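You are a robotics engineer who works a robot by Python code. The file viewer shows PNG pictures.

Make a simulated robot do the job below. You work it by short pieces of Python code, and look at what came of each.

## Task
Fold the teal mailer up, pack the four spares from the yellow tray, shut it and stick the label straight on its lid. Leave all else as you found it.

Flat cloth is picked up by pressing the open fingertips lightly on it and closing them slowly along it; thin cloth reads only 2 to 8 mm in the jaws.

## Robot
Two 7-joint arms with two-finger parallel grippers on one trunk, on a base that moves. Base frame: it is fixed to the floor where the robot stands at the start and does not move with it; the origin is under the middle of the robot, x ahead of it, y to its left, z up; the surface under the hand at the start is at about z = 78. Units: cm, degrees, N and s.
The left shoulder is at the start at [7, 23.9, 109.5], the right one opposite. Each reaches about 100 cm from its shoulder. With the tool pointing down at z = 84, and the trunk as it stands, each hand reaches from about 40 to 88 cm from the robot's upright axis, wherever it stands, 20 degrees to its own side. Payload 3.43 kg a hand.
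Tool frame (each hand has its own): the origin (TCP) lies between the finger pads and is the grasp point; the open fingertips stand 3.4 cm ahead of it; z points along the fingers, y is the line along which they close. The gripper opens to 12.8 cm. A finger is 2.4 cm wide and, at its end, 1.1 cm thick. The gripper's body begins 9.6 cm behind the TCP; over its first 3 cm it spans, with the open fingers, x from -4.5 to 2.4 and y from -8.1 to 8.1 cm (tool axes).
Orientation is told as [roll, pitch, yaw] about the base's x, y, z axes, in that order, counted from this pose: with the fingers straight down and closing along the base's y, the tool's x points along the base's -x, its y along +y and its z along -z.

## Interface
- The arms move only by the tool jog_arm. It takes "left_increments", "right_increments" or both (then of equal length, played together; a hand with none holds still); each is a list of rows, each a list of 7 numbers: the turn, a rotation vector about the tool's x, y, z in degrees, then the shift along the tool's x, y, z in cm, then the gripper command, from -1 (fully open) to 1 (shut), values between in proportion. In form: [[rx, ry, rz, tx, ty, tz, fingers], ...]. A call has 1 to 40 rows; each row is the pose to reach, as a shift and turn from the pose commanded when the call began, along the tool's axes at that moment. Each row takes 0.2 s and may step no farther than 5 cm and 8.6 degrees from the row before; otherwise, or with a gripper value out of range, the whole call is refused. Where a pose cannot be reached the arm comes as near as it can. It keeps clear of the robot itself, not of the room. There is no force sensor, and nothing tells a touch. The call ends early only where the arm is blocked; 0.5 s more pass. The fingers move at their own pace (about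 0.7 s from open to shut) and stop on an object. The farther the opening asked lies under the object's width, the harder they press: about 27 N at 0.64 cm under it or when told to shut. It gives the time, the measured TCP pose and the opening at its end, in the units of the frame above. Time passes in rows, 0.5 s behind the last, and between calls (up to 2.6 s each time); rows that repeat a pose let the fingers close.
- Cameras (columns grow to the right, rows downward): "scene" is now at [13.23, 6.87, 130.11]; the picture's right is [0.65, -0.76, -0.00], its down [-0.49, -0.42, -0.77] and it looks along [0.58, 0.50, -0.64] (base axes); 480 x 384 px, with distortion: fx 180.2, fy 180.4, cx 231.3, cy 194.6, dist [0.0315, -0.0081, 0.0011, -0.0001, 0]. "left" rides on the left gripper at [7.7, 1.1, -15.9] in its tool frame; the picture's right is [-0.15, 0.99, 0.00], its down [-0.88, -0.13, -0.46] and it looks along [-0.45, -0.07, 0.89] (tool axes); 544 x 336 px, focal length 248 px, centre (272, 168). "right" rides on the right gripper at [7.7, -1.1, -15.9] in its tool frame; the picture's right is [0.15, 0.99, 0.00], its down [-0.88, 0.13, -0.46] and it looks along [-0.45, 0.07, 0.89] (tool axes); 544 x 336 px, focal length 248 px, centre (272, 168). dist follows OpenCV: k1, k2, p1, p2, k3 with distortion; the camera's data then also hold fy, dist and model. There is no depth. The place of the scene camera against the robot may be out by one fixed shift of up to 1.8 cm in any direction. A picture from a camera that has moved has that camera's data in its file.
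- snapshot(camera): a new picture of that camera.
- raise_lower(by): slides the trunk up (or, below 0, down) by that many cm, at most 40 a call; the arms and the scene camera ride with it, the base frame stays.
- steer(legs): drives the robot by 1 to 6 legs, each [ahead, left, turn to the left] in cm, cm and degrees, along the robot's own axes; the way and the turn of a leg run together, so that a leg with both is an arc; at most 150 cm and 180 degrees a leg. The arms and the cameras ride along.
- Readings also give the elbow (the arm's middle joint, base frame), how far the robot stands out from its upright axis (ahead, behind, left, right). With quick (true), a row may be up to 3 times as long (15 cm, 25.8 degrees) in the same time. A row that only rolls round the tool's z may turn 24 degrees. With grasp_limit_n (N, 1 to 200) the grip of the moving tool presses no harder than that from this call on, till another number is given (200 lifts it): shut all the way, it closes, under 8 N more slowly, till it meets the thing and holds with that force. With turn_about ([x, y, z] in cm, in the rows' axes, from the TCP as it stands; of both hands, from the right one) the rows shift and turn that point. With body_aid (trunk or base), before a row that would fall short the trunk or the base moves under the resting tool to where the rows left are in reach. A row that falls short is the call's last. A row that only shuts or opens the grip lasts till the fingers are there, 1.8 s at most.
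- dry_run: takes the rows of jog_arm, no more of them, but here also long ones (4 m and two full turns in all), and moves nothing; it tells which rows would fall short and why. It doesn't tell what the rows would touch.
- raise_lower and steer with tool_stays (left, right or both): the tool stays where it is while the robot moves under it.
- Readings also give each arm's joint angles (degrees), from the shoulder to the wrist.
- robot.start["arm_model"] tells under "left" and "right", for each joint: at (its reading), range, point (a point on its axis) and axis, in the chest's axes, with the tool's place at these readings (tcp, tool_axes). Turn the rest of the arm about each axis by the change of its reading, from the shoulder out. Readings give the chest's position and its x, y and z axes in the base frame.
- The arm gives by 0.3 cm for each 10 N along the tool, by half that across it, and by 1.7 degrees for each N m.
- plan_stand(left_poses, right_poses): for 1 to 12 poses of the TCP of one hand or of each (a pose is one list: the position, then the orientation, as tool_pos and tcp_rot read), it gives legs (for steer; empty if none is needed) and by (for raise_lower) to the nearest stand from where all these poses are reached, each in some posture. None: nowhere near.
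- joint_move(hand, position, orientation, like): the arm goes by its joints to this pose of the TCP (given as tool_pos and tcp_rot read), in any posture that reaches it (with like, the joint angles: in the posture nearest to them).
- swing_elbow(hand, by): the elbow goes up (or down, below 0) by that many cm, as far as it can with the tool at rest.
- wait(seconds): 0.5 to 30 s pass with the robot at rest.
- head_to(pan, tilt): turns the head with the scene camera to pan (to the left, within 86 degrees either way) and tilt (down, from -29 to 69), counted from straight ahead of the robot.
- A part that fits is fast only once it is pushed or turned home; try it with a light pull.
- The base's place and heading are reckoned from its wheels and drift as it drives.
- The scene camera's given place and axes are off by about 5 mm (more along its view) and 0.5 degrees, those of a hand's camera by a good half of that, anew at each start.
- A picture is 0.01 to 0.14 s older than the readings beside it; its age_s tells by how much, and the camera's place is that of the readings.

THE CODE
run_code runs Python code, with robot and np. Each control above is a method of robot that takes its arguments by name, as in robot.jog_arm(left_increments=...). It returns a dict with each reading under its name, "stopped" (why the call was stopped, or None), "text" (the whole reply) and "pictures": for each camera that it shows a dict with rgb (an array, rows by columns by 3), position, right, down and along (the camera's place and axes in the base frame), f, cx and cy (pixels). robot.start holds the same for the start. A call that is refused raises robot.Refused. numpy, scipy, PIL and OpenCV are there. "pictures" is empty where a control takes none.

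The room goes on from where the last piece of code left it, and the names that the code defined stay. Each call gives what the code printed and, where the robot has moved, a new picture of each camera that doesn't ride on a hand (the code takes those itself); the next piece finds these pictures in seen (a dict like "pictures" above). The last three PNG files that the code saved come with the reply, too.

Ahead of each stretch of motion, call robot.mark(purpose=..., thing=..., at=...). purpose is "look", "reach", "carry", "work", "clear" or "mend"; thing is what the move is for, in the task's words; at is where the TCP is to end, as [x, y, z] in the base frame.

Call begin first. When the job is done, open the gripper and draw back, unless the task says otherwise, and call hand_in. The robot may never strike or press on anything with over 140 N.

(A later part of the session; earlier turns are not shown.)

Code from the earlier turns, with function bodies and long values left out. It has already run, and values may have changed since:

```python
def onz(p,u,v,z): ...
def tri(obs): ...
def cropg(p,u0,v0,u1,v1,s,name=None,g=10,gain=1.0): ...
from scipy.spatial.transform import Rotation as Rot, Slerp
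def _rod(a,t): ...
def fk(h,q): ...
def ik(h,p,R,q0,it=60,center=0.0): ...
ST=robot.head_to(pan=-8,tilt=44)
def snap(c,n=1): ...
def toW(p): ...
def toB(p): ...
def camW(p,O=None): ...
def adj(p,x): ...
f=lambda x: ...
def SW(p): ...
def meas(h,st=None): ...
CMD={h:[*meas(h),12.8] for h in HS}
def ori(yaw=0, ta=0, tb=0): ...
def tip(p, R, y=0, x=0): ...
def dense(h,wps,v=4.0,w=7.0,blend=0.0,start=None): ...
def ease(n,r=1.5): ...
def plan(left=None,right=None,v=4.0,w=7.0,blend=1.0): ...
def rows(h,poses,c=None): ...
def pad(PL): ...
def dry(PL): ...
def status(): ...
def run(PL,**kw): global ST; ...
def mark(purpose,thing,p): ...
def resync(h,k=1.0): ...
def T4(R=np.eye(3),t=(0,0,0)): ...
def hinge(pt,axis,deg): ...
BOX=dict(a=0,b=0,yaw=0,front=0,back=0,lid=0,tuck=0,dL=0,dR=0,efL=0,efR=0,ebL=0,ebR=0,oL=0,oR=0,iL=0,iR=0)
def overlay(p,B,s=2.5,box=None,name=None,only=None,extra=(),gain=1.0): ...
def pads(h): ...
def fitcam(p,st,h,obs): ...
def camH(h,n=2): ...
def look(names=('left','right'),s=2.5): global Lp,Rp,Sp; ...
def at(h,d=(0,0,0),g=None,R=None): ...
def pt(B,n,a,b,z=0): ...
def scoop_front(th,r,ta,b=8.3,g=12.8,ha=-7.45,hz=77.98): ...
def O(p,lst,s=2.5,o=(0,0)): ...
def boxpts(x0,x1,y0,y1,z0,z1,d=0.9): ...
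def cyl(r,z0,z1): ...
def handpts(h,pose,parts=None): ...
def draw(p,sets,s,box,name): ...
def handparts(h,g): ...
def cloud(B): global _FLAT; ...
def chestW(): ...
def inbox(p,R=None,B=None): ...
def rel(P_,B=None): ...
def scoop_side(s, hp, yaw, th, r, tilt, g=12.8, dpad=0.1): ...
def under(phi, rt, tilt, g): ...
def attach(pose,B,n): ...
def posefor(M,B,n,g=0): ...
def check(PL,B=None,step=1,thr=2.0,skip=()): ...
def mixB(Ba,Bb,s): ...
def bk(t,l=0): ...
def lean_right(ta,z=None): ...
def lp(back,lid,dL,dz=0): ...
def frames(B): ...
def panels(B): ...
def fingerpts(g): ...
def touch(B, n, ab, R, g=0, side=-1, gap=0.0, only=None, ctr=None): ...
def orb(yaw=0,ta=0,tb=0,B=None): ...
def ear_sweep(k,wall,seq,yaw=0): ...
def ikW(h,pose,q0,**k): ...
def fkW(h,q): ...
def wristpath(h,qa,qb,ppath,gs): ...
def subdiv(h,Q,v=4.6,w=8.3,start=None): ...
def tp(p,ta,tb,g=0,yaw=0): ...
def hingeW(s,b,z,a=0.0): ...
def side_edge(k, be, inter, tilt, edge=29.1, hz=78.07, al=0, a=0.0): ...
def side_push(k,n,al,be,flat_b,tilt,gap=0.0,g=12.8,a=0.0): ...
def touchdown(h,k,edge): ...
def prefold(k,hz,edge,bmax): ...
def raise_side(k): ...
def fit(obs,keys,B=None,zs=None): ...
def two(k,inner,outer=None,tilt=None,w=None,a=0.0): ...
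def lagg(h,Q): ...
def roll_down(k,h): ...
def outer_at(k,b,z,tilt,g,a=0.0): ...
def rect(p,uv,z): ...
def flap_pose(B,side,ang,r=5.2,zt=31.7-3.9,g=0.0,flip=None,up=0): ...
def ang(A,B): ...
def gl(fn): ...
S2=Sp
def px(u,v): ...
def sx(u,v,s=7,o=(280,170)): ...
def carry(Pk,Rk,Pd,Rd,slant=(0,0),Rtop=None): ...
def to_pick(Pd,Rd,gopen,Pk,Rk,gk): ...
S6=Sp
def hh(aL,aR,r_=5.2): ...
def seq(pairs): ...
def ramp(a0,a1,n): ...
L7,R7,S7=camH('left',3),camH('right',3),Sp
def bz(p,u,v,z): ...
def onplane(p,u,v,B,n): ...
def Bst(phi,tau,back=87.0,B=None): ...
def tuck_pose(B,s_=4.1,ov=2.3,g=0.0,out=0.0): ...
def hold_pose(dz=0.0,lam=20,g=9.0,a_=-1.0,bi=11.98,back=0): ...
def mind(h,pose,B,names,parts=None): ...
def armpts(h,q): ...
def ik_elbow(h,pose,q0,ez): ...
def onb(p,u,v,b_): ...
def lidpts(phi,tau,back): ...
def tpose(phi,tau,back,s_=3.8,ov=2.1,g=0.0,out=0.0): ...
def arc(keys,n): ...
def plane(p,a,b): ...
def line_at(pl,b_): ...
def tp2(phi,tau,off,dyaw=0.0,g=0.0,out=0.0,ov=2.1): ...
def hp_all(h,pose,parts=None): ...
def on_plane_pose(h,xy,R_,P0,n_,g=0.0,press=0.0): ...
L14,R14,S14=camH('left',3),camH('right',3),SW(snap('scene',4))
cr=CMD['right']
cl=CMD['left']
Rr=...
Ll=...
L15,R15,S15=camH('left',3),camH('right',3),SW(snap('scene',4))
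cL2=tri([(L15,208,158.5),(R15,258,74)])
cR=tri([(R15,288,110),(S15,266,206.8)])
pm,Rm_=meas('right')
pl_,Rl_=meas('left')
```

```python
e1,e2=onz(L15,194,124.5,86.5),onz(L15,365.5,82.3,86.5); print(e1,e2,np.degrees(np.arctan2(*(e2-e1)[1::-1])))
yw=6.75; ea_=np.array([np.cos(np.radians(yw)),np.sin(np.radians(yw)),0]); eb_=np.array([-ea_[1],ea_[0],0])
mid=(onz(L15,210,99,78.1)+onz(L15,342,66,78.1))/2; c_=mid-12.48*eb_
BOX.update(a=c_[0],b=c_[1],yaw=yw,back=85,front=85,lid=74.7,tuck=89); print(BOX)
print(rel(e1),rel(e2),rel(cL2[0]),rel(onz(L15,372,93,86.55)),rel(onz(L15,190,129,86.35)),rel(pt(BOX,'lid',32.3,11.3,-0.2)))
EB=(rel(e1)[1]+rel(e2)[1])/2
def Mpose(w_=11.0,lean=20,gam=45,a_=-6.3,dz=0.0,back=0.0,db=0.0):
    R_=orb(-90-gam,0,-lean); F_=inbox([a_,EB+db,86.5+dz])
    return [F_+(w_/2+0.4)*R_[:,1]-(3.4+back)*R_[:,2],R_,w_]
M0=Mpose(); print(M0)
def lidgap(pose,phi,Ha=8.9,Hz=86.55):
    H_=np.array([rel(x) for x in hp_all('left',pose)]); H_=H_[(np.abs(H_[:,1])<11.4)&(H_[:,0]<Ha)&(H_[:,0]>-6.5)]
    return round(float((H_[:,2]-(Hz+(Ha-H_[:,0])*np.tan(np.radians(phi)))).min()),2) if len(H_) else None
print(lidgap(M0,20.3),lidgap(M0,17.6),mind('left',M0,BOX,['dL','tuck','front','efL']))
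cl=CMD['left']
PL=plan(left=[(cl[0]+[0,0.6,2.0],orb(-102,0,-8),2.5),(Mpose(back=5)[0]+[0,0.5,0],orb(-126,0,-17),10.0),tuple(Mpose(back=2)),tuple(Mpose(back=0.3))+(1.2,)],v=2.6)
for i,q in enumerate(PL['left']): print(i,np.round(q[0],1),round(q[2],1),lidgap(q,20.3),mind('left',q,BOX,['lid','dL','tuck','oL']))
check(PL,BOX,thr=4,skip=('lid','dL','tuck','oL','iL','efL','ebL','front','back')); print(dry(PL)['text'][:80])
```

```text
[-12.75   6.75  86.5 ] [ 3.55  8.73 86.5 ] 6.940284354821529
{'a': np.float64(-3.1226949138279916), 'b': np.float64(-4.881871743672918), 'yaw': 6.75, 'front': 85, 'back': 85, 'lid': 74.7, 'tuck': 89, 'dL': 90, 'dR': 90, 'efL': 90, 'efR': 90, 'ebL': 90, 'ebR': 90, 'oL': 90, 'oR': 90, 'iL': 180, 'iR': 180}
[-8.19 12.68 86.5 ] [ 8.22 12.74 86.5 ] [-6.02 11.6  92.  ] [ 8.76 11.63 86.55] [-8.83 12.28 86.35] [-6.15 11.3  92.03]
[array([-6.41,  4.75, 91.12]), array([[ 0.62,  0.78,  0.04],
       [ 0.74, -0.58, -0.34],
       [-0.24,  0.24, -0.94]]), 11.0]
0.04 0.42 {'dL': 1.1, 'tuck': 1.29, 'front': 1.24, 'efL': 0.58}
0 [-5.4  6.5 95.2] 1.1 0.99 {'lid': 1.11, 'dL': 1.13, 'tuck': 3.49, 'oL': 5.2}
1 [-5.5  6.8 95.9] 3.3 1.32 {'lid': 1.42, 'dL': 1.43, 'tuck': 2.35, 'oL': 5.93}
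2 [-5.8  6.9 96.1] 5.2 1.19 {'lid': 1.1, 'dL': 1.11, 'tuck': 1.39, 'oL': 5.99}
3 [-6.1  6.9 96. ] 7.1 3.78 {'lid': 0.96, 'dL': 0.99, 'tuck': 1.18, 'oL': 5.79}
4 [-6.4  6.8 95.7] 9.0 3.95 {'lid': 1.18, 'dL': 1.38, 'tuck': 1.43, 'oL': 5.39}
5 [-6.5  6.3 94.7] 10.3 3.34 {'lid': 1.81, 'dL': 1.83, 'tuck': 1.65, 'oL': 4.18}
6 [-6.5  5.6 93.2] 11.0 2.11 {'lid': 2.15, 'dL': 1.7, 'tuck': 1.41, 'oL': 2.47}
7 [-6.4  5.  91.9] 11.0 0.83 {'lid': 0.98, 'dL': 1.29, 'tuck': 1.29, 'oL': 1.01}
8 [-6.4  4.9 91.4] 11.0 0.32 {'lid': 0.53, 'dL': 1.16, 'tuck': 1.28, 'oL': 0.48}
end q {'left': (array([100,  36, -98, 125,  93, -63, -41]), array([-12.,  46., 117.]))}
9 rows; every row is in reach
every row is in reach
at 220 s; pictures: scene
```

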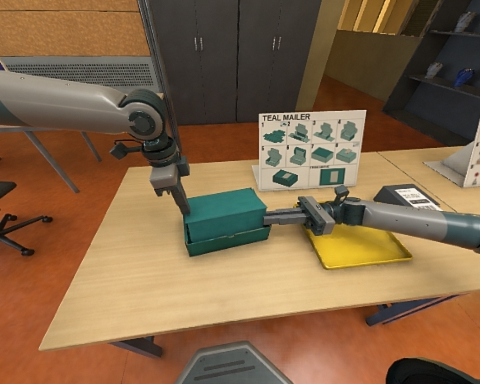

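```python
PL=plan(left=[(cl[0]+[0,0.6,2.8],orb(-102,0,-8),2.0),(Mpose(back=5.6)[0]+[0,0.5,0],orb(-126,0,-17),9.5),tuple(Mpose(back=2)),tuple(Mpose(back=0.3))+(1.2,)],v=2.6)
cr=CMD['right']; n_=len(PL['left'])
PL['right']=[[cr[0]+np.array([-0.08,0,-0.75])*min(1,(i+1)/4),cr[1],1.1] for i in range(n_)]
mark('mend','mailer, pinned by its left wall to free the finger',M0[0])
run(PL)
L16,R16,S16=camH('left',3),camH('right',3),SW(snap('scene',4))
BOX['lid']=77.3
overlay(L16,BOX,2.5,None,'a.png',only=['lid','oL','front'])
cropg(S16,160,165,280,258,10,'b.png',10,gain=1.6)
cropg(R16,205,30,510,262,4.2,'c.png',10,gain=2.0)
```

```text
["left joints allow a turn about the tool's z of: [130.0, -210.0]", "right joints allow a turn about the tool's z of: [310.0, -130.0]"]
left p [-6.52  4.86 91.4 ] err [-0.1   0.01 -0.  ] rot err [0.3 0.  0. ] w 11.0 q [100  36 -99 125  93 -64 -40] elb [-12.  46. 117.]
right p [ -9.2  -18.91  88.04] err [-0.29  0.02 -0.05] rot err [ 0.   0.2 -0.1] w 1.08 q [  52   70  -82  114   -3   45 -107] elb [-33. -63. 101.]
t 222.5 chest z 111.87
at 223 s; pictures: scene, a.png, b.png, c.png
```

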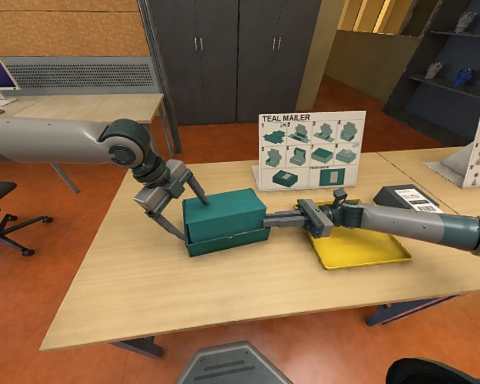

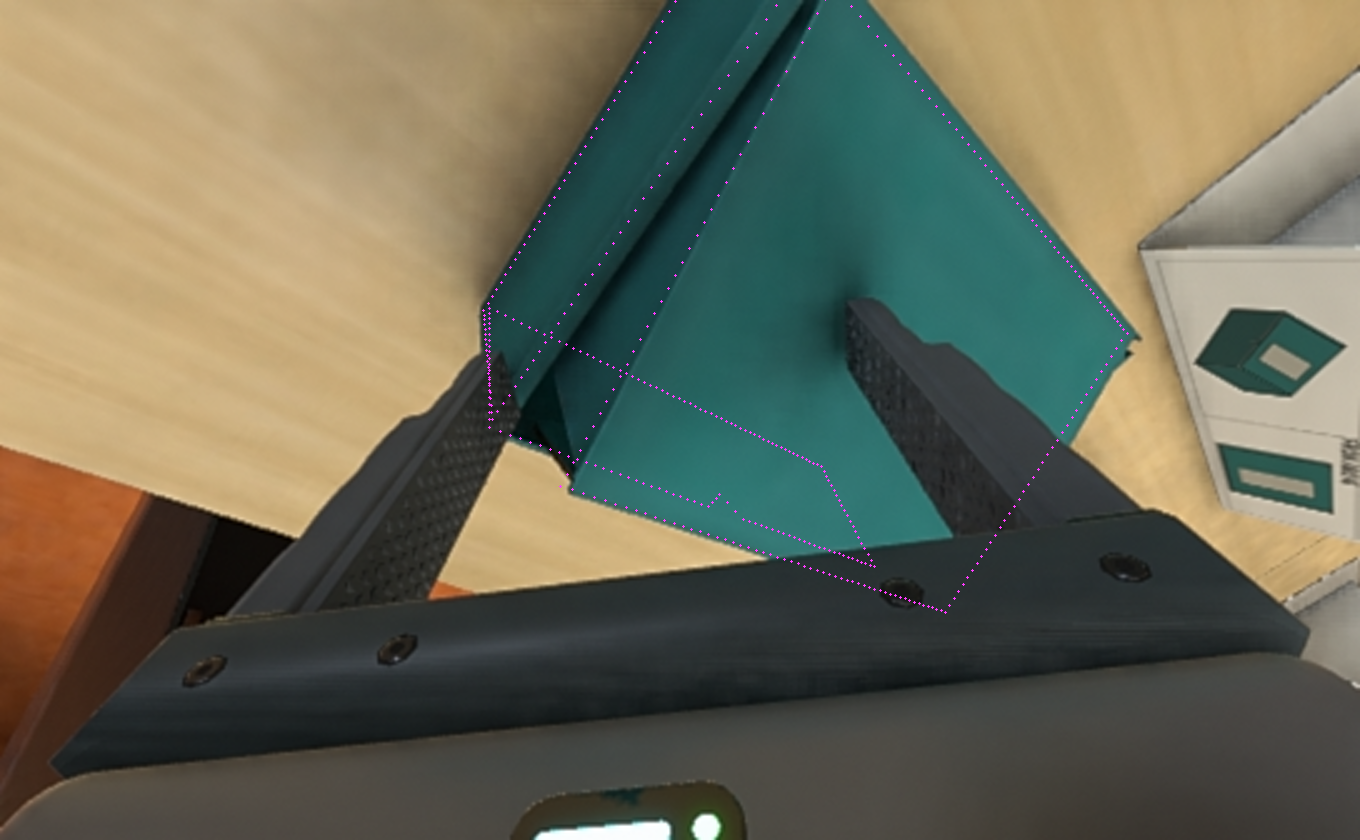

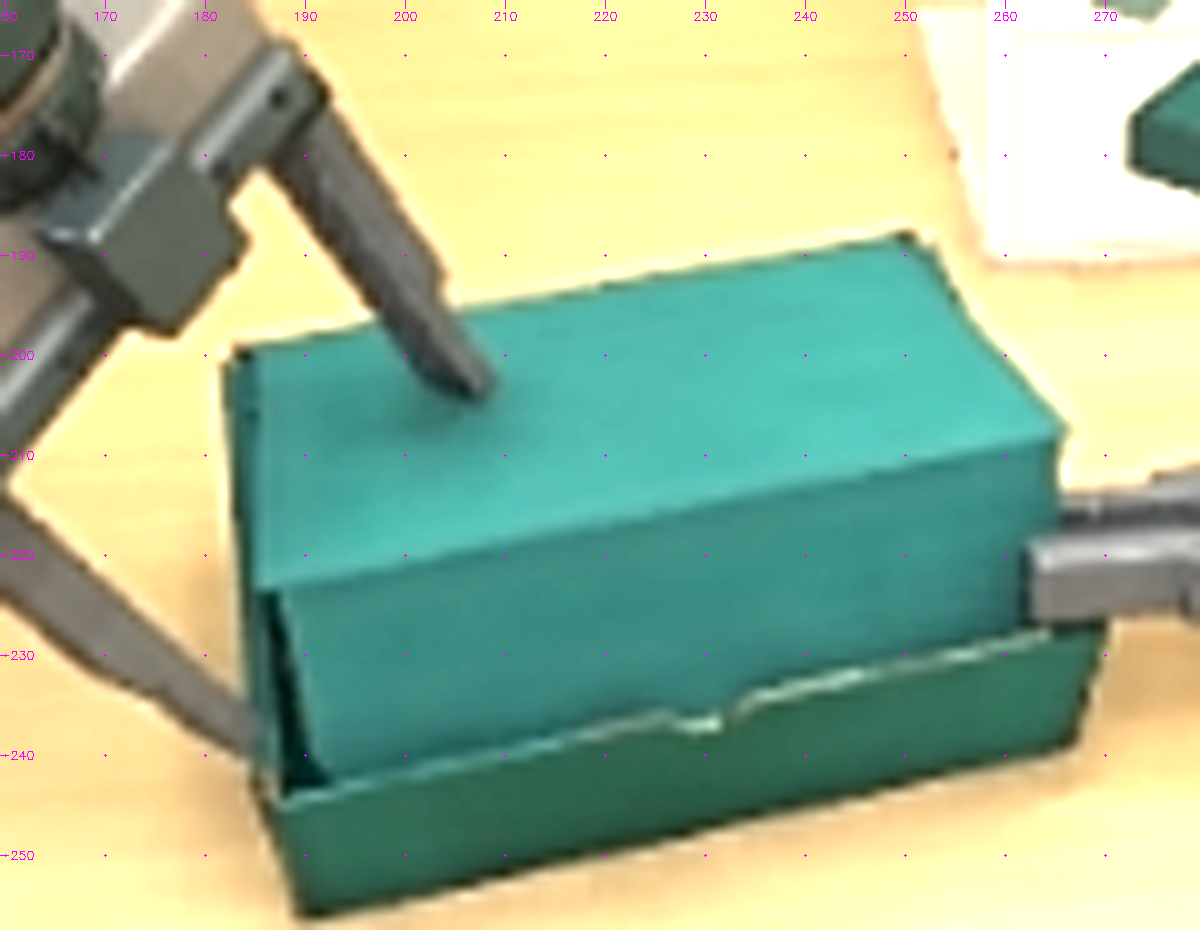

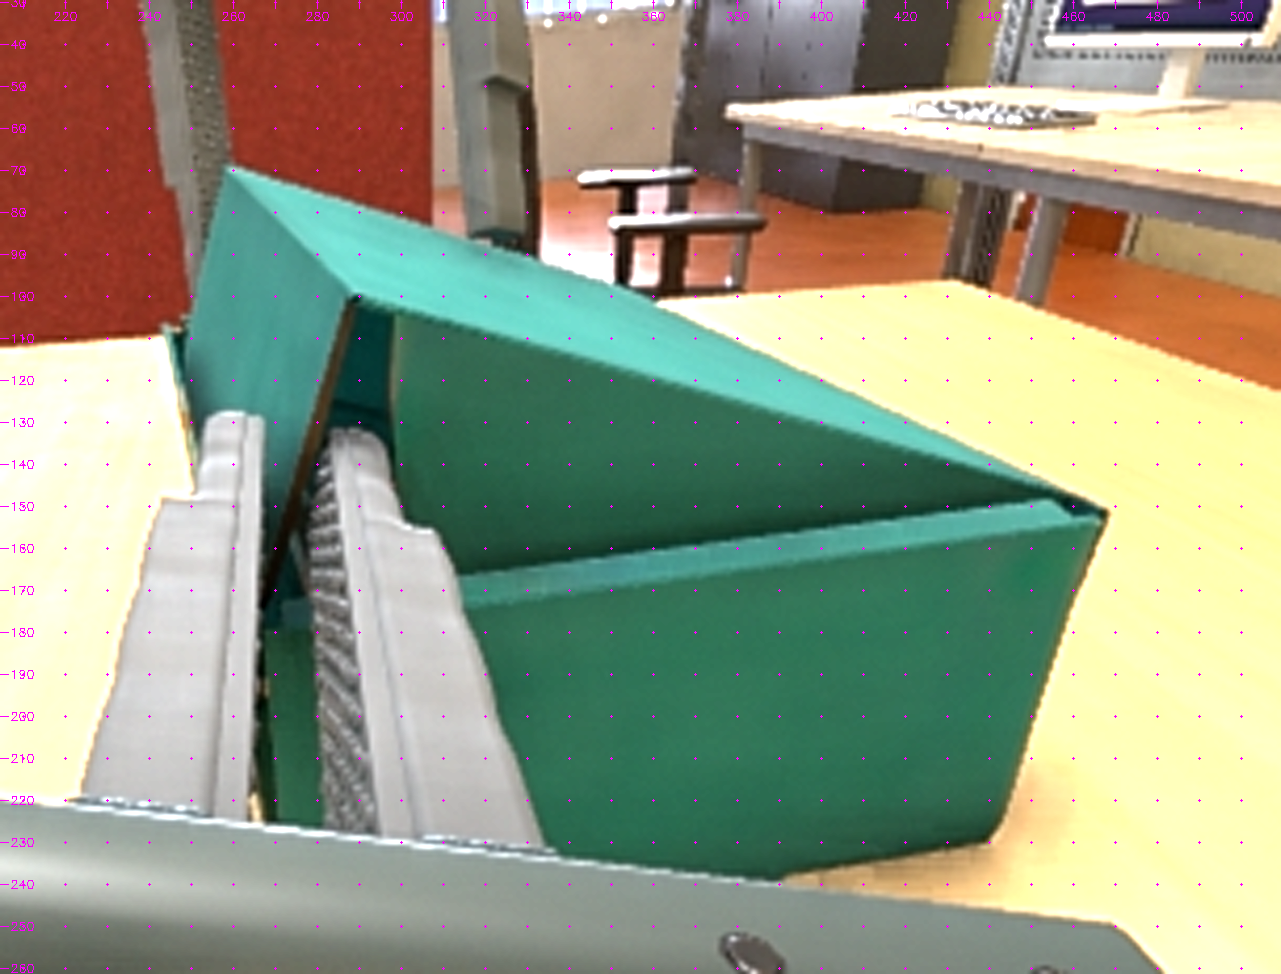

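```python
BOX['lid']=74.7
M1=Mpose(lean=23.5,dz=-0.45,db=-0.15); print(lidgap(Mpose(lean=23.5),20.3))
cr=CMD['right']; zt_=cr[1][:,2]
Rr=[[cr[0]-zt_*d_,cr[1],1.1] for d_ in (0,0,0,0.5,1.3,2.4,3.5)]
Ll=[Mpose(lean=22,dz=0.0,db=-0.05),M1,M1,M1,M1,M1,M1]
mark('mend','tuck flap: free the finger',Rr[-1][0])
run({'right':Rr,'left':Ll})
L17,R17,S17=camH('left',3),camH('right',3),SW(snap('scene',4))
overlay(L17,BOX,2.5,None,'a.png',only=['lid','oL','front'])
cropg(S17,160,165,290,258,9,'b.png',10,gain=1.6)
cropg(R17,205,30,510,262,4.2,'c.png',10,gain=2.0)
```

```text
0.5
["left joints allow a turn about the tool's z of: [130.0, -210.0]", "right joints allow a turn about the tool's z of: [310.0, -130.0]"]
left p [-6.64  5.03 91.  ] err [-0.21  0.15  0.17] rot err [ 0.4  0.3 -0.2] w 10.99 q [ 98  38 -98 126  92 -61 -41] elb [-13.  48. 116.]
right p [ -9.46 -22.5   88.1 ] err [-0.46 -0.07  0.01] rot err [ 0.   0.2 -0.1] w 1.08 q [  50   73  -81  111   -2   50 -107] elb [-35. -64. 102.]
t 224.5 chest z 111.87
at 224 s; pictures: scene, a.png, b.png, c.png
```

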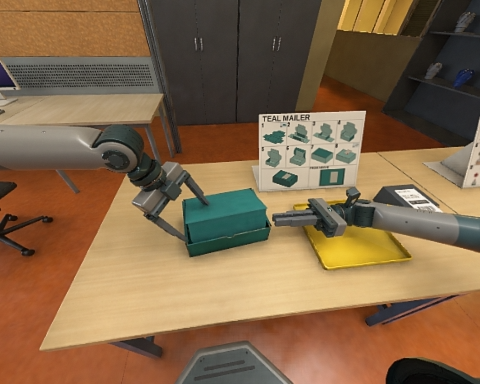

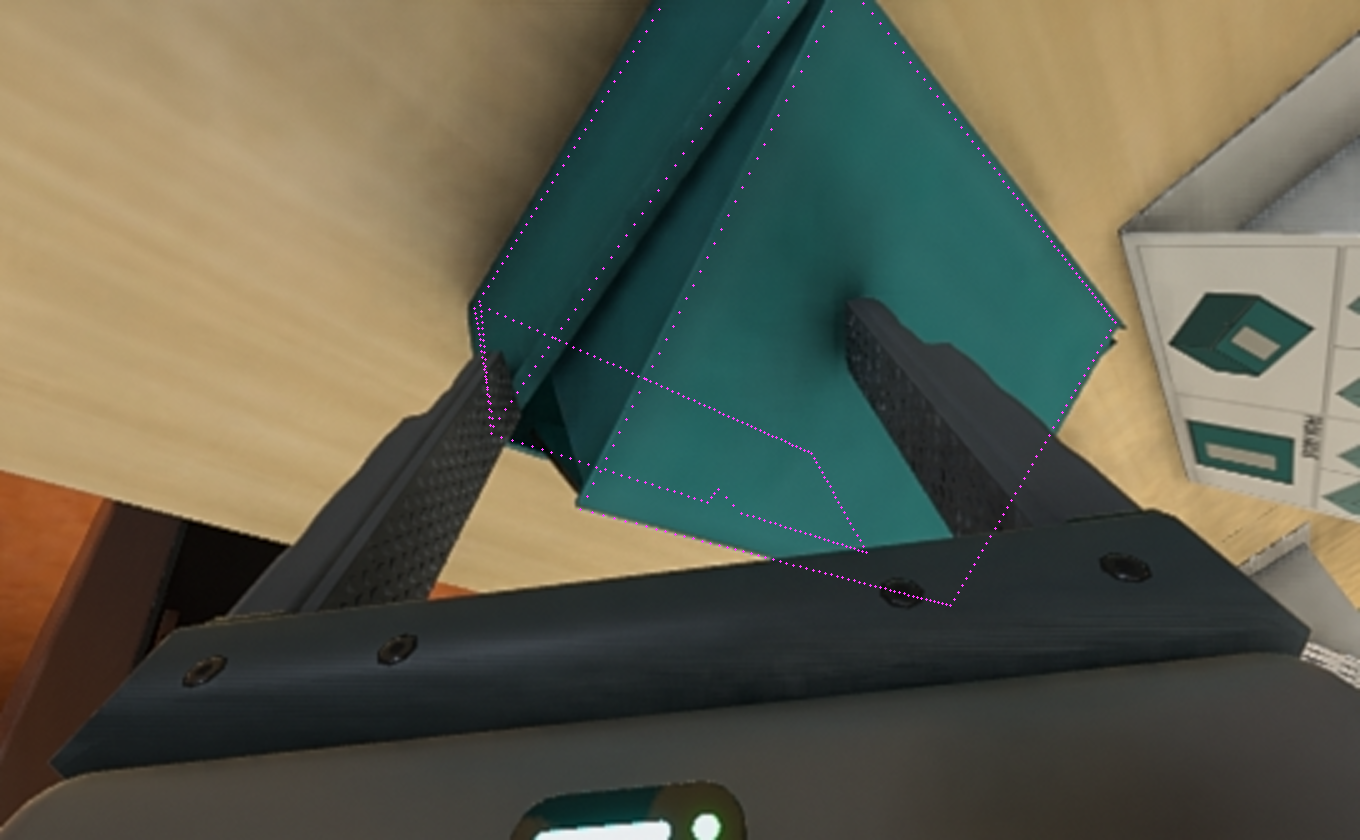

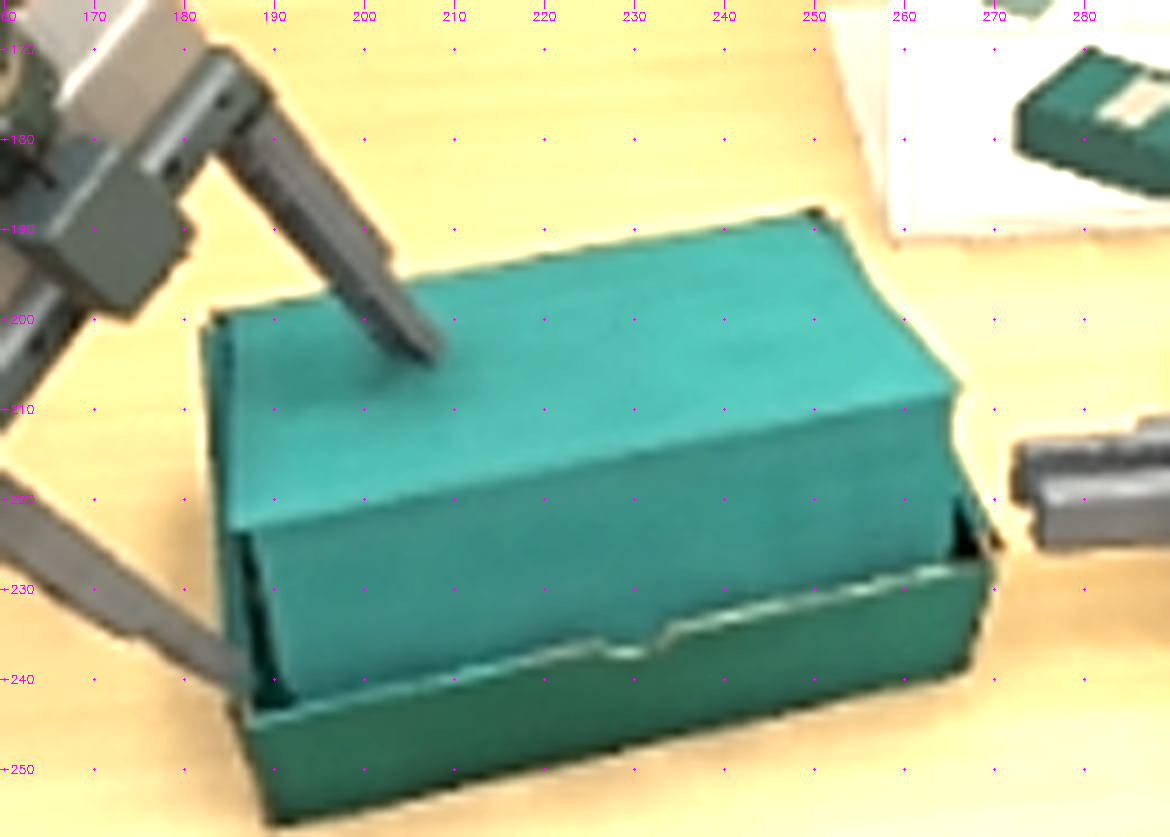

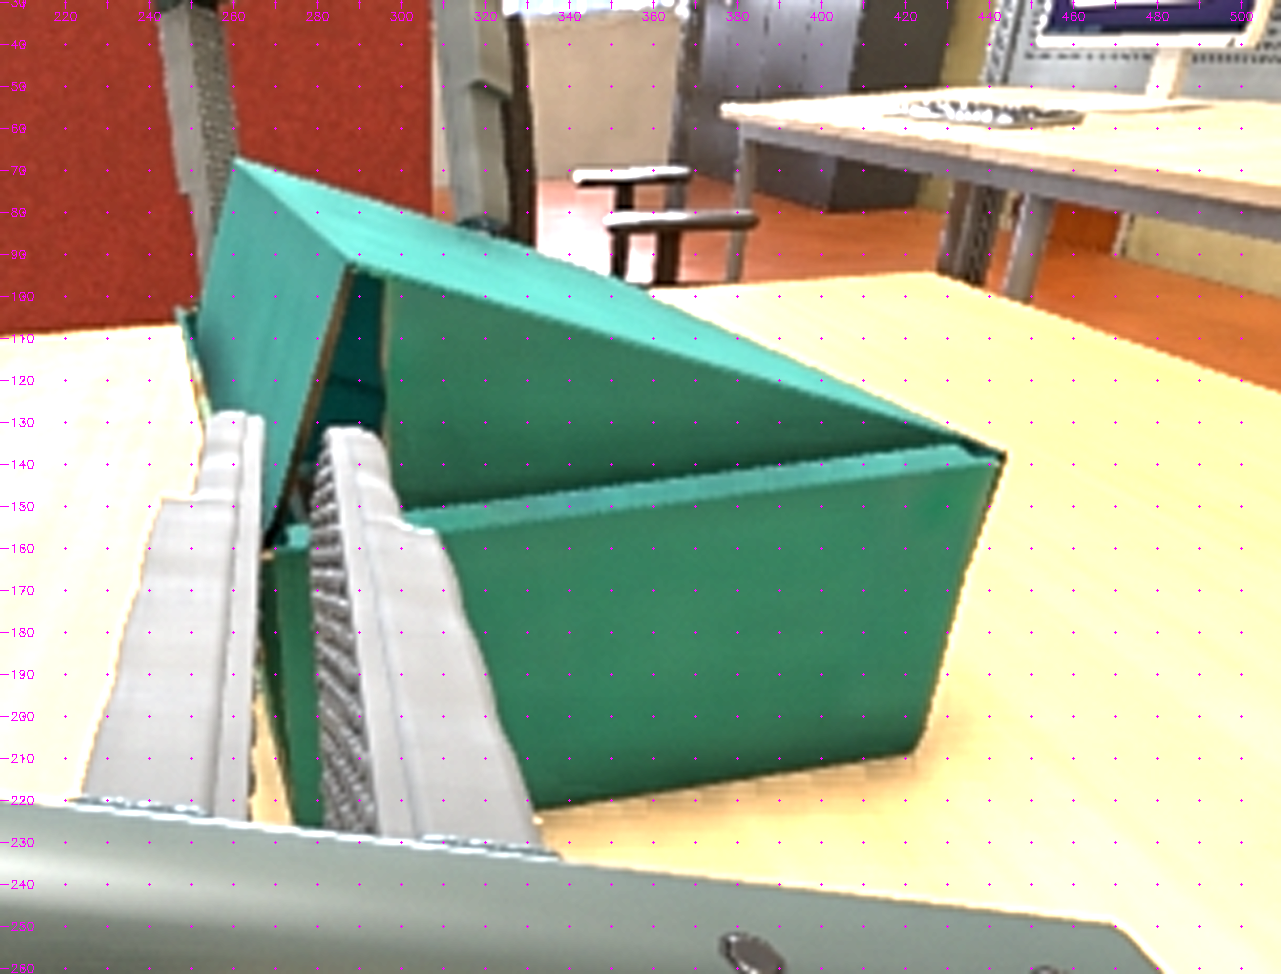

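```python
cropg(S6,365,175,455,230,14,'a.png',5,gain=1.3)
cropg(S7,365,175,455,230,14,'b.png',5,gain=2.2)
for z_ in (82,83,84,85,86,87):
    c=np.array([onz(S2,*sx(*c),z_) for c in [(806,131),(946,119),(1162,290),(1006,304)]])
    print(z_,c[:,:2].round(1).tolist(),'w',np.linalg.norm(c[0]-c[1]).round(2),np.linalg.norm(c[2]-c[3]).round(2),'l',np.linalg.norm(c[0]-c[3]).round(2),'top far-left',onz(S2,*sx(733,107),z_)[:2].round(1),'near-left',onz(S2,*sx(897,259),z_)[:2].round(1))
```

```text
82 [[3.2, -72.8], [3.2, -81.2], [-9.4, -80.8], [-9.3, -72.6]] w 8.42 8.27 l 12.51 top far-left [  5.6 -70.3] near-left [ -6.  -69.8]
83 [[2.3, -71.3], [2.3, -79.5], [-10.1, -79.2], [-9.9, -71.1]] w 8.24 8.09 l 12.25 top far-left [  4.6 -68.9] near-left [ -6.7 -68.4]
84 [[1.4, -69.8], [1.3, -77.9], [-10.7, -77.6], [-10.6, -69.6]] w 8.07 7.92 l 11.99 top far-left [  3.6 -67.4] near-left [ -7.5 -67. ]
85 [[0.5, -68.3], [0.4, -76.2], [-11.4, -75.9], [-11.3, -68.2]] w 7.89 7.75 l 11.73 top far-left [  2.7 -66. ] near-left [ -8.2 -65.6]
86 [[-0.5, -66.8], [-0.5, -74.6], [-12.0, -74.3], [-11.9, -66.7]] w 7.71 7.57 l 11.46 top far-left [  1.7 -64.6] near-left [ -8.9 -64.2]
87 [[-1.4, -65.4], [-1.4, -72.9], [-12.7, -72.6], [-12.6, -65.2]] w 7.54 7.4 l 11.2 top far-left [  0.7 -63.1] near-left [ -9.6 -62.8]
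at 224 s; pictures: a.png, b.png
```

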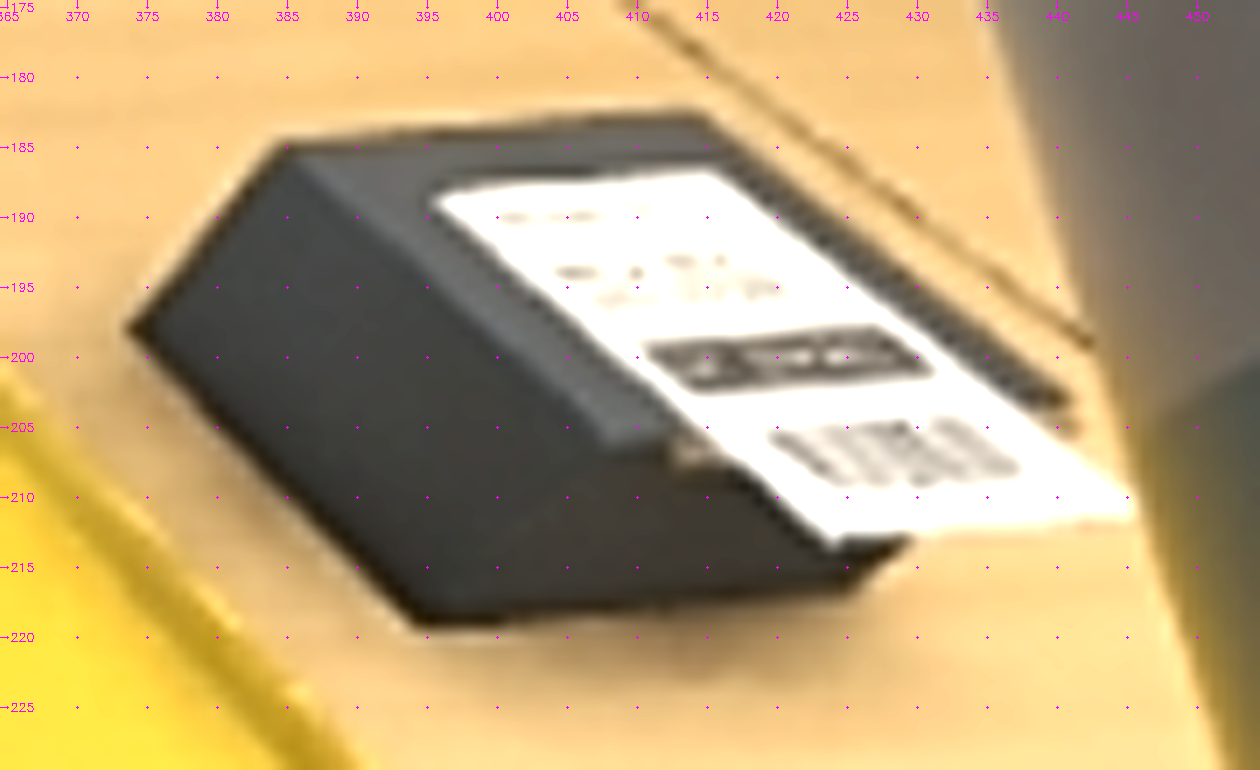

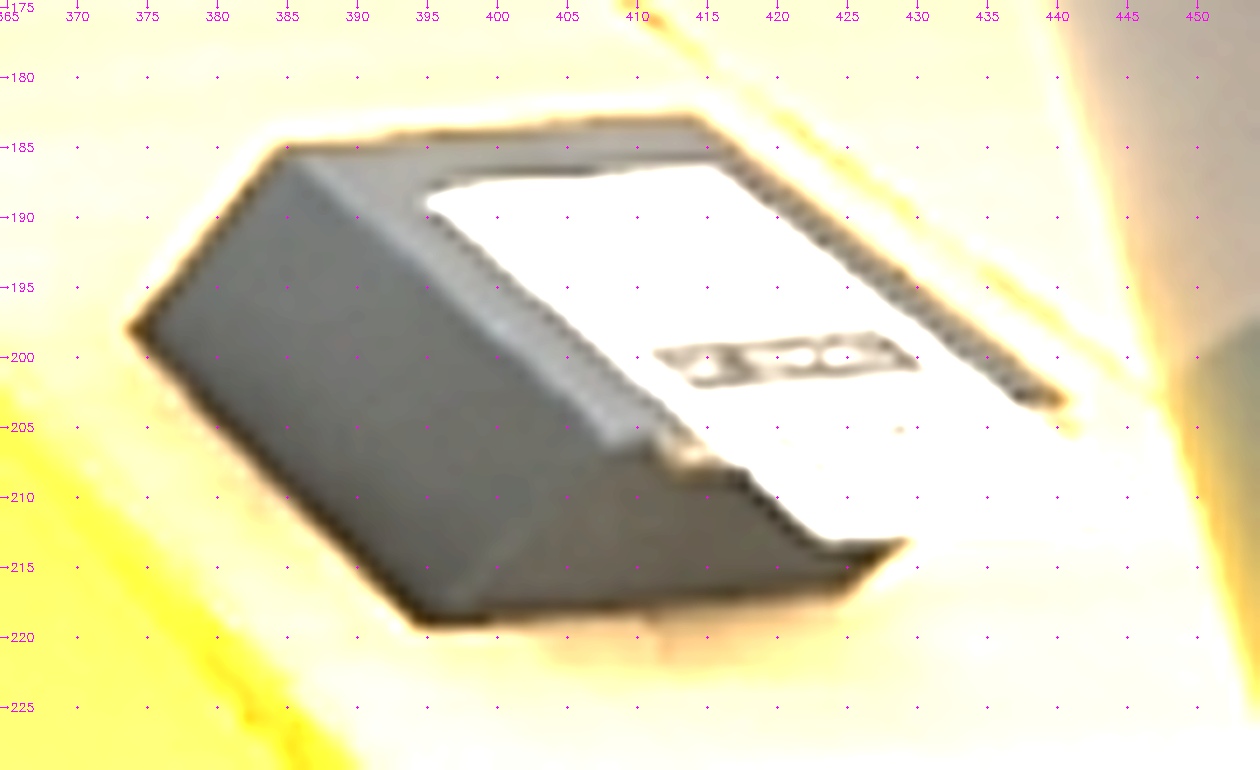

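```python
def lab_ori(yaw,th,side):
    z=np.array([np.cos(np.radians(yaw))*np.cos(np.radians(th)),np.sin(np.radians(yaw))*np.cos(np.radians(th)),-np.sin(np.radians(th))])
    x=side*np.array([-np.sin(np.radians(yaw)),np.cos(np.radians(yaw)),0]); return np.column_stack([x,np.cross(z,x),z])
RNG=np.array(robot.start['arm_model']['right']['range'],float); print(RNG.tolist())
def path_ik(h,poses,q0,shift=(0,0,0),n=12):
    out=[]; q=np.array(q0,float); prev=None
    for ps in poses:
        if prev is not None:
            Rs=Slerp([0,1],Rot.from_matrix([prev[1],ps[1]]))
            mg=99;er=0;j6=999
            for t_ in np.linspace(0,1,n+1)[1:]:
                r_=ikW(h,[prev[0]+(ps[0]-prev[0])*t_-np.array(shift),Rs([t_]).as_matrix()[0],0],q); dq=np.abs(r_[0]-q).max(); q=r_[0]; mg=min(mg,r_[2]); er=max(er,r_[1]); j6=min(j6,abs(q[5]))
            out.append((q.round(0).tolist(),'err',round(float(er),1),'marg',round(float(mg)),'minJ6',round(j6),'elb',(fkW(h,q)[2][3]+shift).round(0).tolist()))
        else: q=ikW(h,[ps[0]-np.array(shift),ps[1],0],q)[0]
        prev=ps
    return out
q0=ST['right_joint angles']; cur=[CMD['right'][0],CMD['right'][1]]
for side in (1,-1):
    Rk=lab_ori(0,12,side); Rp_=lab_ori(6.75,14,side)
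    pick=[np.array([-9.7,-71.9,85.3])-3.4*Rk[:,2],Rk]; pre=[pick[0]-5*Rk[:,2],Rk]
    place=[inbox([-3.8,-1.9,88.7])-3.4*Rp_[:,2],Rp_]
    Rm=Slerp([0,1],Rot.from_matrix([cur[1],Rk]))([0.5]).as_matrix()[0]
    for sh in ((0,0,0),(0,0,14),(-15,0,0),(-15,0,10)):
        print('side',side,'shift',sh)
        for o_ in path_ik('right',[cur,[np.array([-15,-48,96.]),Rm],pre,pick,[pick[0]+[-3,0,9],Rk],[place[0]+[0,0,5],Rp_],place],q0,sh): print('   ',o_)
```

```text
[[-66.0, 170.0], [-23.0, 147.0], [-147.0, 147.0], [2.0, 144.0], [-164.0, 164.0], [-115.0, 115.0], [-172.0, 172.0]]
side 1 shift (0, 0, 0)
    ([59.0, 115.0, -81.0, 122.0, -16.0, 36.0, -126.0], 'err', 0.0, 'marg', 22, 'minJ6', 36, 'elb', [-60.0, -65.0, 120.0])
    ([116.0, 133.0, -125.0, 107.0, -33.0, 19.0, -172.0], 'err', 0.0, 'marg', 0, 'minJ6', 17, 'elb', [-71.0, -58.0, 98.0])
    ([121.0, 127.0, -130.0, 104.0, -33.0, 15.0, -172.0], 'err', 0.0, 'marg', 0, 'minJ6', 15, 'elb', [-67.0, -61.0, 98.0])
    ([103.0, 128.0, -112.0, 111.0, -31.0, 14.0, -164.0], 'err', 0.0, 'marg', 1, 'minJ6', 14, 'elb', [-71.0, -61.0, 105.0])
    ([68.0, 24.0, -114.0, 144.0, -32.0, -115.0, -172.0], 'err', 10.0, 'marg', 0, 'minJ6', 4, 'elb', [-11.0, -39.0, 96.0])
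    ([64.0, 25.0, -117.0, 144.0, -34.0, -115.0, -172.0], 'err', 7.1, 'marg', 0, 'minJ6', 115, 'elb', [-12.0, -40.0, 93.0])
side 1 shift (0, 0, 14)
    ([42.0, 104.0, -88.0, 115.0, 13.0, 30.0, -169.0], 'err', 0.0, 'marg', 3, 'minJ6', 30, 'elb', [-52.0, -67.0, 131.0])
    ([142.0, 146.0, -134.0, 92.0, -55.0, 35.0, -172.0], 'err', 0.0, 'marg', 0, 'minJ6', 21, 'elb', [-67.0, -51.0, 97.0])
    ([148.0, 143.0, -140.0, 88.0, -57.0, 32.0, -171.0], 'err', 0.0, 'marg', 0, 'minJ6', 32, 'elb', [-63.0, -52.0, 96.0])
    ([135.0, 139.0, -131.0, 101.0, -57.0, 28.0, -160.0], 'err', 0.0, 'marg', 2, 'minJ6', 28, 'elb', [-68.0, -55.0, 103.0])
    ([57.0, 25.0, -119.0, 140.0, -36.0, -115.0, -172.0], 'err', 2.0, 'marg', 0, 'minJ6', 7, 'elb', [-15.0, -40.0, 103.0])
    ([53.0, 24.0, -120.0, 133.0, -39.0, -113.0, -170.0], 'err', 0.6, 'marg', 0, 'minJ6', 113, 'elb', [-17.0, -40.0, 100.0])
side 1 shift (-15, 0, 0)
    ([70.0, 94.0, -79.0, 106.0, -35.0, 38.0, -103.0], 'err', 0.0, 'marg', 38, 'minJ6', 38, 'elb', [-62.0, -68.0, 112.0])
    ([131.0, 115.0, -142.0, 98.0, -27.0, 7.0, -172.0], 'err', 0.0, 'marg', 0, 'minJ6', 7, 'elb', [-73.0, -65.0, 99.0])
    ([132.0, 106.0, -147.0, 95.0, -22.0, 3.0, -172.0], 'err', 1.8, 'marg', 0, 'minJ6', 3, 'elb', [-69.0, -67.0, 103.0])
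    ([109.0, 108.0, -121.0, 101.0, -23.0, 4.0, -166.0], 'err', 1.2, 'marg', 0, 'minJ6', 3, 'elb', [-72.0, -67.0, 107.0])
    ([85.0, 28.0, -109.0, 136.0, -1.0, -101.0, -166.0], 'err', 0.2, 'marg', 0, 'minJ6', 5, 'elb', [-24.0, -42.0, 108.0])
    ([81.0, 27.0, -113.0, 133.0, -8.0, -100.0, -164.0], 'err', 0.0, 'marg', 7, 'minJ6', 100, 'elb', [-24.0, -42.0, 104.0])
side 1 shift (-15, 0, 10)
    ([56.0, 90.0, -80.0, 102.0, -20.0, 31.0, -126.0], 'err', 0.0, 'marg', 42, 'minJ6', 31, 'elb', [-60.0, -68.0, 120.0])
    ([129.0, 115.0, -147.0, 96.0, -29.0, 8.0, -172.0], 'err', 4.6, 'marg', 0, 'minJ6', 6, 'elb', [-74.0, -64.0, 109.0])
    ([89.0, 81.0, -147.0, 82.0, -85.0, -45.0, -86.0], 'err', 6.9, 'marg', 0, 'minJ6', 0, 'elb', [-55.0, -67.0, 119.0])
    ([101.0, 100.0, -134.0, 95.0, -101.0, -21.0, -85.0], 'err', 0.0, 'marg', 0, 'minJ6', 21, 'elb', [-67.0, -68.0, 119.0])
    ([82.0, 24.0, -123.0, 129.0, -11.0, -99.0, -155.0], 'err', 0.0, 'marg', 5, 'minJ6', 20, 'elb', [-23.0, -40.0, 114.0])
    ([77.0, 23.0, -125.0, 123.0, -16.0, -98.0, -152.0], 'err', 0.0, 'marg', 16, 'minJ6', 98, 'elb', [-24.0, -39.0, 111.0])
side -1 shift (0, 0, 0)
    ([35.0, 106.0, -88.0, 117.0, 50.0, 66.0, -111.0], 'err', 0.0, 'marg', 27, 'minJ6', 51, 'elb', [-52.0, -67.0, 119.0])
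    ([29.0, 111.0, -96.0, 107.0, 85.0, 55.0, -85.0], 'err', 0.0, 'marg', 28, 'minJ6', 55, 'elb', [-54.0, -66.0, 123.0])
    ([30.0, 107.0, -91.0, 104.0, 87.0, 49.0, -86.0], 'err', 0.0, 'marg', 36, 'minJ6', 49, 'elb', [-53.0, -67.0, 120.0])
    ([30.0, 120.0, -88.0, 111.0, 84.0, 47.0, -79.0], 'err', 0.0, 'marg', 27, 'minJ6', 47, 'elb', [-57.0, -64.0, 128.0])
    ([68.0, 24.0, -114.0, 144.0, 148.0, 115.0, -172.0], 'err', 10.0, 'marg', 0, 'minJ6', 43, 'elb', [-11.0, -39.0, 96.0])
    ([64.0, 25.0, -117.0, 144.0, 146.0, 115.0, -172.0], 'err', 7.1, 'marg', 0, 'minJ6', 115, 'elb', [-12.0, -40.0, 93.0])
side -1 shift (0, 0, 14)
    ([18.0, 89.0, -83.0, 102.0, 50.0, 74.0, -120.0], 'err', 0.0, 'marg', 41, 'minJ6', 58, 'elb', [-46.0, -68.0, 122.0])
    ([11.0, 93.0, -90.0, 92.0, 90.0, 67.0, -89.0], 'err', 0.0, 'marg', 37, 'minJ6', 67, 'elb', [-47.0, -68.0, 125.0])
    ([14.0, 90.0, -86.0, 88.0, 89.0, 60.0, -88.0], 'err', 0.0, 'marg', 49, 'minJ6', 60, 'elb', [-47.0, -68.0, 123.0])
    ([14.0, 103.0, -87.0, 101.0, 90.0, 61.0, -88.0], 'err', 0.0, 'marg', 43, 'minJ6', 60, 'elb', [-49.0, -67.0, 132.0])
    ([57.0, 25.0, -119.0, 140.0, 144.0, 115.0, -172.0], 'err', 1.5, 'marg', 0, 'minJ6', 60, 'elb', [-15.0, -40.0, 103.0])
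    ([53.0, 24.0, -120.0, 133.0, 141.0, 113.0, -170.0], 'err', 0.6, 'marg', 0, 'minJ6', 113, 'elb', [-17.0, -40.0, 100.0])
side -1 shift (-15, 0, 0)
    ([40.0, 91.0, -74.0, 103.0, 46.0, 50.0, -97.0], 'err', 0.0, 'marg', 41, 'minJ6', 50, 'elb', [-60.0, -68.0, 110.0])
    ([36.0, 100.0, -81.0, 98.0, 89.0, 33.0, -87.0], 'err', 0.0, 'marg', 41, 'minJ6', 33, 'elb', [-65.0, -68.0, 116.0])
    ([37.0, 94.0, -77.0, 92.0, 89.0, 27.0, -87.0], 'err', 0.0, 'marg', 46, 'minJ6', 27, 'elb', [-62.0, -68.0, 112.0])
    ([39.0, 105.0, -73.0, 101.0, 88.0, 22.0, -83.0], 'err', 0.0, 'marg', 42, 'minJ6', 22, 'elb', [-67.0, -67.0, 118.0])
    ([75.0, 31.0, -104.0, 136.0, 164.0, 100.0, -172.0], 'err', 2.5, 'marg', 0, 'minJ6', 22, 'elb', [-26.0, -44.0, 101.0])
    ([71.0, 30.0, -104.0, 133.0, 164.0, 98.0, -172.0], 'err', 2.4, 'marg', 0, 'minJ6', 98, 'elb', [-26.0, -43.0, 99.0])
side -1 shift (-15, 0, 10)
    ([30.0, 82.0, -73.0, 93.0, 45.0, 57.0, -102.0], 'err', 0.0, 'marg', 48, 'minJ6', 57, 'elb', [-57.0, -67.0, 114.0])
    ([22.0, 90.0, -76.0, 88.0, 88.0, 42.0, -88.0], 'err', 0.0, 'marg', 51, 'minJ6', 42, 'elb', [-61.0, -68.0, 119.0])
    ([26.0, 85.0, -73.0, 82.0, 85.0, 36.0, -86.0], 'err', 0.0, 'marg', 56, 'minJ6', 36, 'elb', [-59.0, -67.0, 116.0])
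    ([27.0, 97.0, -73.0, 95.0, 90.0, 34.0, -87.0], 'err', 0.0, 'marg', 49, 'minJ6', 34, 'elb', [-63.0, -68.0, 124.0])
    ([67.0, 30.0, -105.0, 129.0, 163.0, 95.0, -172.0], 'err', 0.0, 'marg', 0, 'minJ6', 33, 'elb', [-27.0, -43.0, 106.0])
    ([63.0, 29.0, -108.0, 123.0, 158.0, 92.0, -169.0], 'err', 0.0, 'marg', 1, 'minJ6', 92, 'elb', [-29.0, -43.0, 103.0])
at 224 s; pictures: none, as the robot has not moved
```

```python
def lab_ori(yaw,th,psi,side=-1):
    z=np.array([1.,0,0]); x=side*np.array([0,1.,0]); R0=np.column_stack([x,np.cross(z,x),z])
    return Rot.from_euler('z',yaw,degrees=True).as_matrix()@Rot.from_euler('y',th,degrees=True).as_matrix()@Rot.from_euler('z',psi,degrees=True).as_matrix()@R0
for psi in (25,35,45):
    Rk=lab_ori(0,14,psi); Rp_=lab_ori(6.75,12,psi)
    pick=[np.array([-10.2,-71.9,85.3])-3.4*Rk[:,2],Rk]; pre=[pick[0]-5*Rk[:,2],Rk]
    place=[inbox([-4.4,-1.9,88.2])-3.4*Rp_[:,2],Rp_]
    Rm=Slerp([0,1],Rot.from_matrix([cur[1],Rk]))([0.5]).as_matrix()[0]
    for sh in ((0,0,0),(0,0,10)):
        print('psi',psi,'shift',sh)
        for o_ in path_ik('right',[cur,[np.array([-15,-48,96.]),Rm],pre,pick,[pick[0]+[-3,0,9],Rk],[place[0]+[0,0,5],Rp_],place],q0,sh): print('   ',o_)
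```

```text
psi 25 shift (0, 0, 0)
    ([40.0, 104.0, -85.0, 110.0, 33.0, 66.0, -90.0], 'err', 0.0, 'marg', 32, 'minJ6', 51, 'elb', [-52.0, -67.0, 118.0])
    ([29.0, 104.0, -92.0, 77.0, 47.0, 70.0, -46.0], 'err', 0.0, 'marg', 37, 'minJ6', 67, 'elb', [-51.0, -67.0, 118.0])
    ([30.0, 101.0, -87.0, 79.0, 45.0, 63.0, -45.0], 'err', 0.0, 'marg', 43, 'minJ6', 63, 'elb', [-50.0, -68.0, 116.0])
    ([30.0, 113.0, -84.0, 86.0, 43.0, 64.0, -40.0], 'err', 0.0, 'marg', 34, 'minJ6', 63, 'elb', [-54.0, -66.0, 124.0])
    ([91.0, 36.0, -147.0, 144.0, 127.0, 83.0, -144.0], 'err', 6.5, 'marg', 0, 'minJ6', 22, 'elb', [-12.0, -49.0, 110.0])
    ([85.0, 33.0, -147.0, 144.0, 130.0, 91.0, -148.0], 'err', 6.2, 'marg', 0, 'minJ6', 84, 'elb', [-11.0, -46.0, 106.0])
psi 25 shift (0, 0, 10)
    ([30.0, 94.0, -86.0, 100.0, 35.0, 71.0, -100.0], 'err', 0.0, 'marg', 43, 'minJ6', 56, 'elb', [-47.0, -68.0, 122.0])
    ([22.0, 92.0, -94.0, 66.0, 53.0, 76.0, -52.0], 'err', 0.0, 'marg', 37, 'minJ6', 73, 'elb', [-47.0, -68.0, 120.0])
    ([25.0, 90.0, -91.0, 68.0, 50.0, 69.0, -51.0], 'err', 0.0, 'marg', 40, 'minJ6', 69, 'elb', [-46.0, -68.0, 119.0])
    ([25.0, 102.0, -89.0, 80.0, 49.0, 68.0, -50.0], 'err', 0.0, 'marg', 45, 'minJ6', 68, 'elb', [-50.0, -67.0, 127.0])
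    ([55.0, 48.0, -112.0, 144.0, 135.0, 71.0, -172.0], 'err', 1.3, 'marg', 0, 'minJ6', 37, 'elb', [-23.0, -54.0, 103.0])
    ([53.0, 46.0, -115.0, 139.0, 131.0, 71.0, -169.0], 'err', 0.6, 'marg', 0, 'minJ6', 71, 'elb', [-23.0, -54.0, 101.0])
psi 35 shift (0, 0, 0)
    ([42.0, 103.0, -84.0, 107.0, 27.0, 68.0, -83.0], 'err', 0.0, 'marg', 33, 'minJ6', 52, 'elb', [-52.0, -67.0, 117.0])
    ([32.0, 97.0, -91.0, 61.0, 36.0, 82.0, -35.0], 'err', 0.0, 'marg', 33, 'minJ6', 70, 'elb', [-49.0, -68.0, 113.0])
    ([33.0, 96.0, -87.0, 66.0, 33.0, 75.0, -35.0], 'err', 0.0, 'marg', 33, 'minJ6', 75, 'elb', [-48.0, -68.0, 113.0])
    ([34.0, 107.0, -84.0, 75.0, 31.0, 74.0, -30.0], 'err', 0.0, 'marg', 40, 'minJ6', 74, 'elb', [-53.0, -67.0, 120.0])
    ([99.0, 46.0, -147.0, 144.0, 124.0, 61.0, -138.0], 'err', 4.3, 'marg', 0, 'minJ6', 15, 'elb', [-17.0, -54.0, 114.0])
    ([91.0, 42.0, -147.0, 144.0, 126.0, 70.0, -143.0], 'err', 4.1, 'marg', 0, 'minJ6', 62, 'elb', [-15.0, -52.0, 109.0])
psi 35 shift (0, 0, 10)
    ([33.0, 93.0, -86.0, 97.0, 29.0, 73.0, -94.0], 'err', 0.0, 'marg', 42, 'minJ6', 56, 'elb', [-47.0, -68.0, 121.0])
    ([25.0, 84.0, -95.0, 46.0, 43.0, 89.0, -40.0], 'err', 0.0, 'marg', 26, 'minJ6', 75, 'elb', [-45.0, -67.0, 115.0])
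    ([29.0, 84.0, -93.0, 52.0, 40.0, 81.0, -41.0], 'err', 0.0, 'marg', 27, 'minJ6', 81, 'elb', [-44.0, -67.0, 115.0])
    ([31.0, 97.0, -91.0, 67.0, 37.0, 78.0, -39.0], 'err', 0.0, 'marg', 35, 'minJ6', 78, 'elb', [-49.0, -68.0, 123.0])
    ([51.0, 56.0, -102.0, 143.0, 138.0, 50.0, -172.0], 'err', 0.0, 'marg', 0, 'minJ6', 29, 'elb', [-27.0, -58.0, 104.0])
    ([45.0, 54.0, -102.0, 136.0, 129.0, 47.0, -167.0], 'err', 0.0, 'marg', 0, 'minJ6', 47, 'elb', [-29.0, -58.0, 102.0])
psi 45 shift (0, 0, 0)
    ([45.0, 101.0, -84.0, 103.0, 21.0, 71.0, -77.0], 'err', 0.0, 'marg', 34, 'minJ6', 52, 'elb', [-51.0, -68.0, 116.0])
    ([36.0, 87.0, -89.0, 39.0, 27.0, 99.0, -26.0], 'err', 0.0, 'marg', 16, 'minJ6', 74, 'elb', [-44.0, -67.0, 107.0])
    ([38.0, 88.0, -88.0, 50.0, 24.0, 89.0, -27.0], 'err', 0.0, 'marg', 17, 'minJ6', 89, 'elb', [-45.0, -68.0, 108.0])
    ([41.0, 100.0, -83.0, 61.0, 21.0, 87.0, -21.0], 'err', 0.0, 'marg', 26, 'minJ6', 87, 'elb', [-50.0, -68.0, 115.0])
    ([73.0, 63.0, -108.0, 144.0, 141.0, 30.0, -158.0], 'err', 1.7, 'marg', 0, 'minJ6', 12, 'elb', [-27.0, -62.0, 105.0])
    ([77.0, 59.0, -122.0, 143.0, 132.0, 41.0, -154.0], 'err', 1.5, 'marg', 0, 'minJ6', 31, 'elb', [-24.0, -60.0, 105.0])
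psi 45 shift (0, 0, 10)
    ([36.0, 92.0, -87.0, 95.0, 22.0, 75.0, -88.0], 'err', 0.0, 'marg', 40, 'minJ6', 57, 'elb', [-46.0, -68.0, 120.0])
    ([28.0, 65.0, -124.0, 4.0, 68.0, 115.0, -25.0], 'err', 1.4, 'marg', 0, 'minJ6', 77, 'elb', [-40.0, -63.0, 103.0])
    ([32.0, 61.0, -144.0, 2.0, 85.0, 113.0, -23.0], 'err', 0.9, 'marg', 0, 'minJ6', 113, 'elb', [-38.0, -61.0, 102.0])
    ([35.0, 67.0, -59.0, 2.0, 0.0, 115.0, -17.0], 'err', 4.6, 'marg', 0, 'minJ6', 113, 'elb', [-35.0, -63.0, 107.0])
    ([45.0, 6.0, -68.0, 2.0, -0.0, 115.0, -38.0], 'err', 27.9, 'marg', 0, 'minJ6', 115, 'elb', [-17.0, -26.0, 92.0])
    ([39.0, 6.0, -65.0, 2.0, -0.0, 115.0, -44.0], 'err', 27.5, 'marg', 0, 'minJ6', 115, 'elb', [-20.0, -26.0, 89.0])
at 224 s; pictures: none, as the robot has not moved
```

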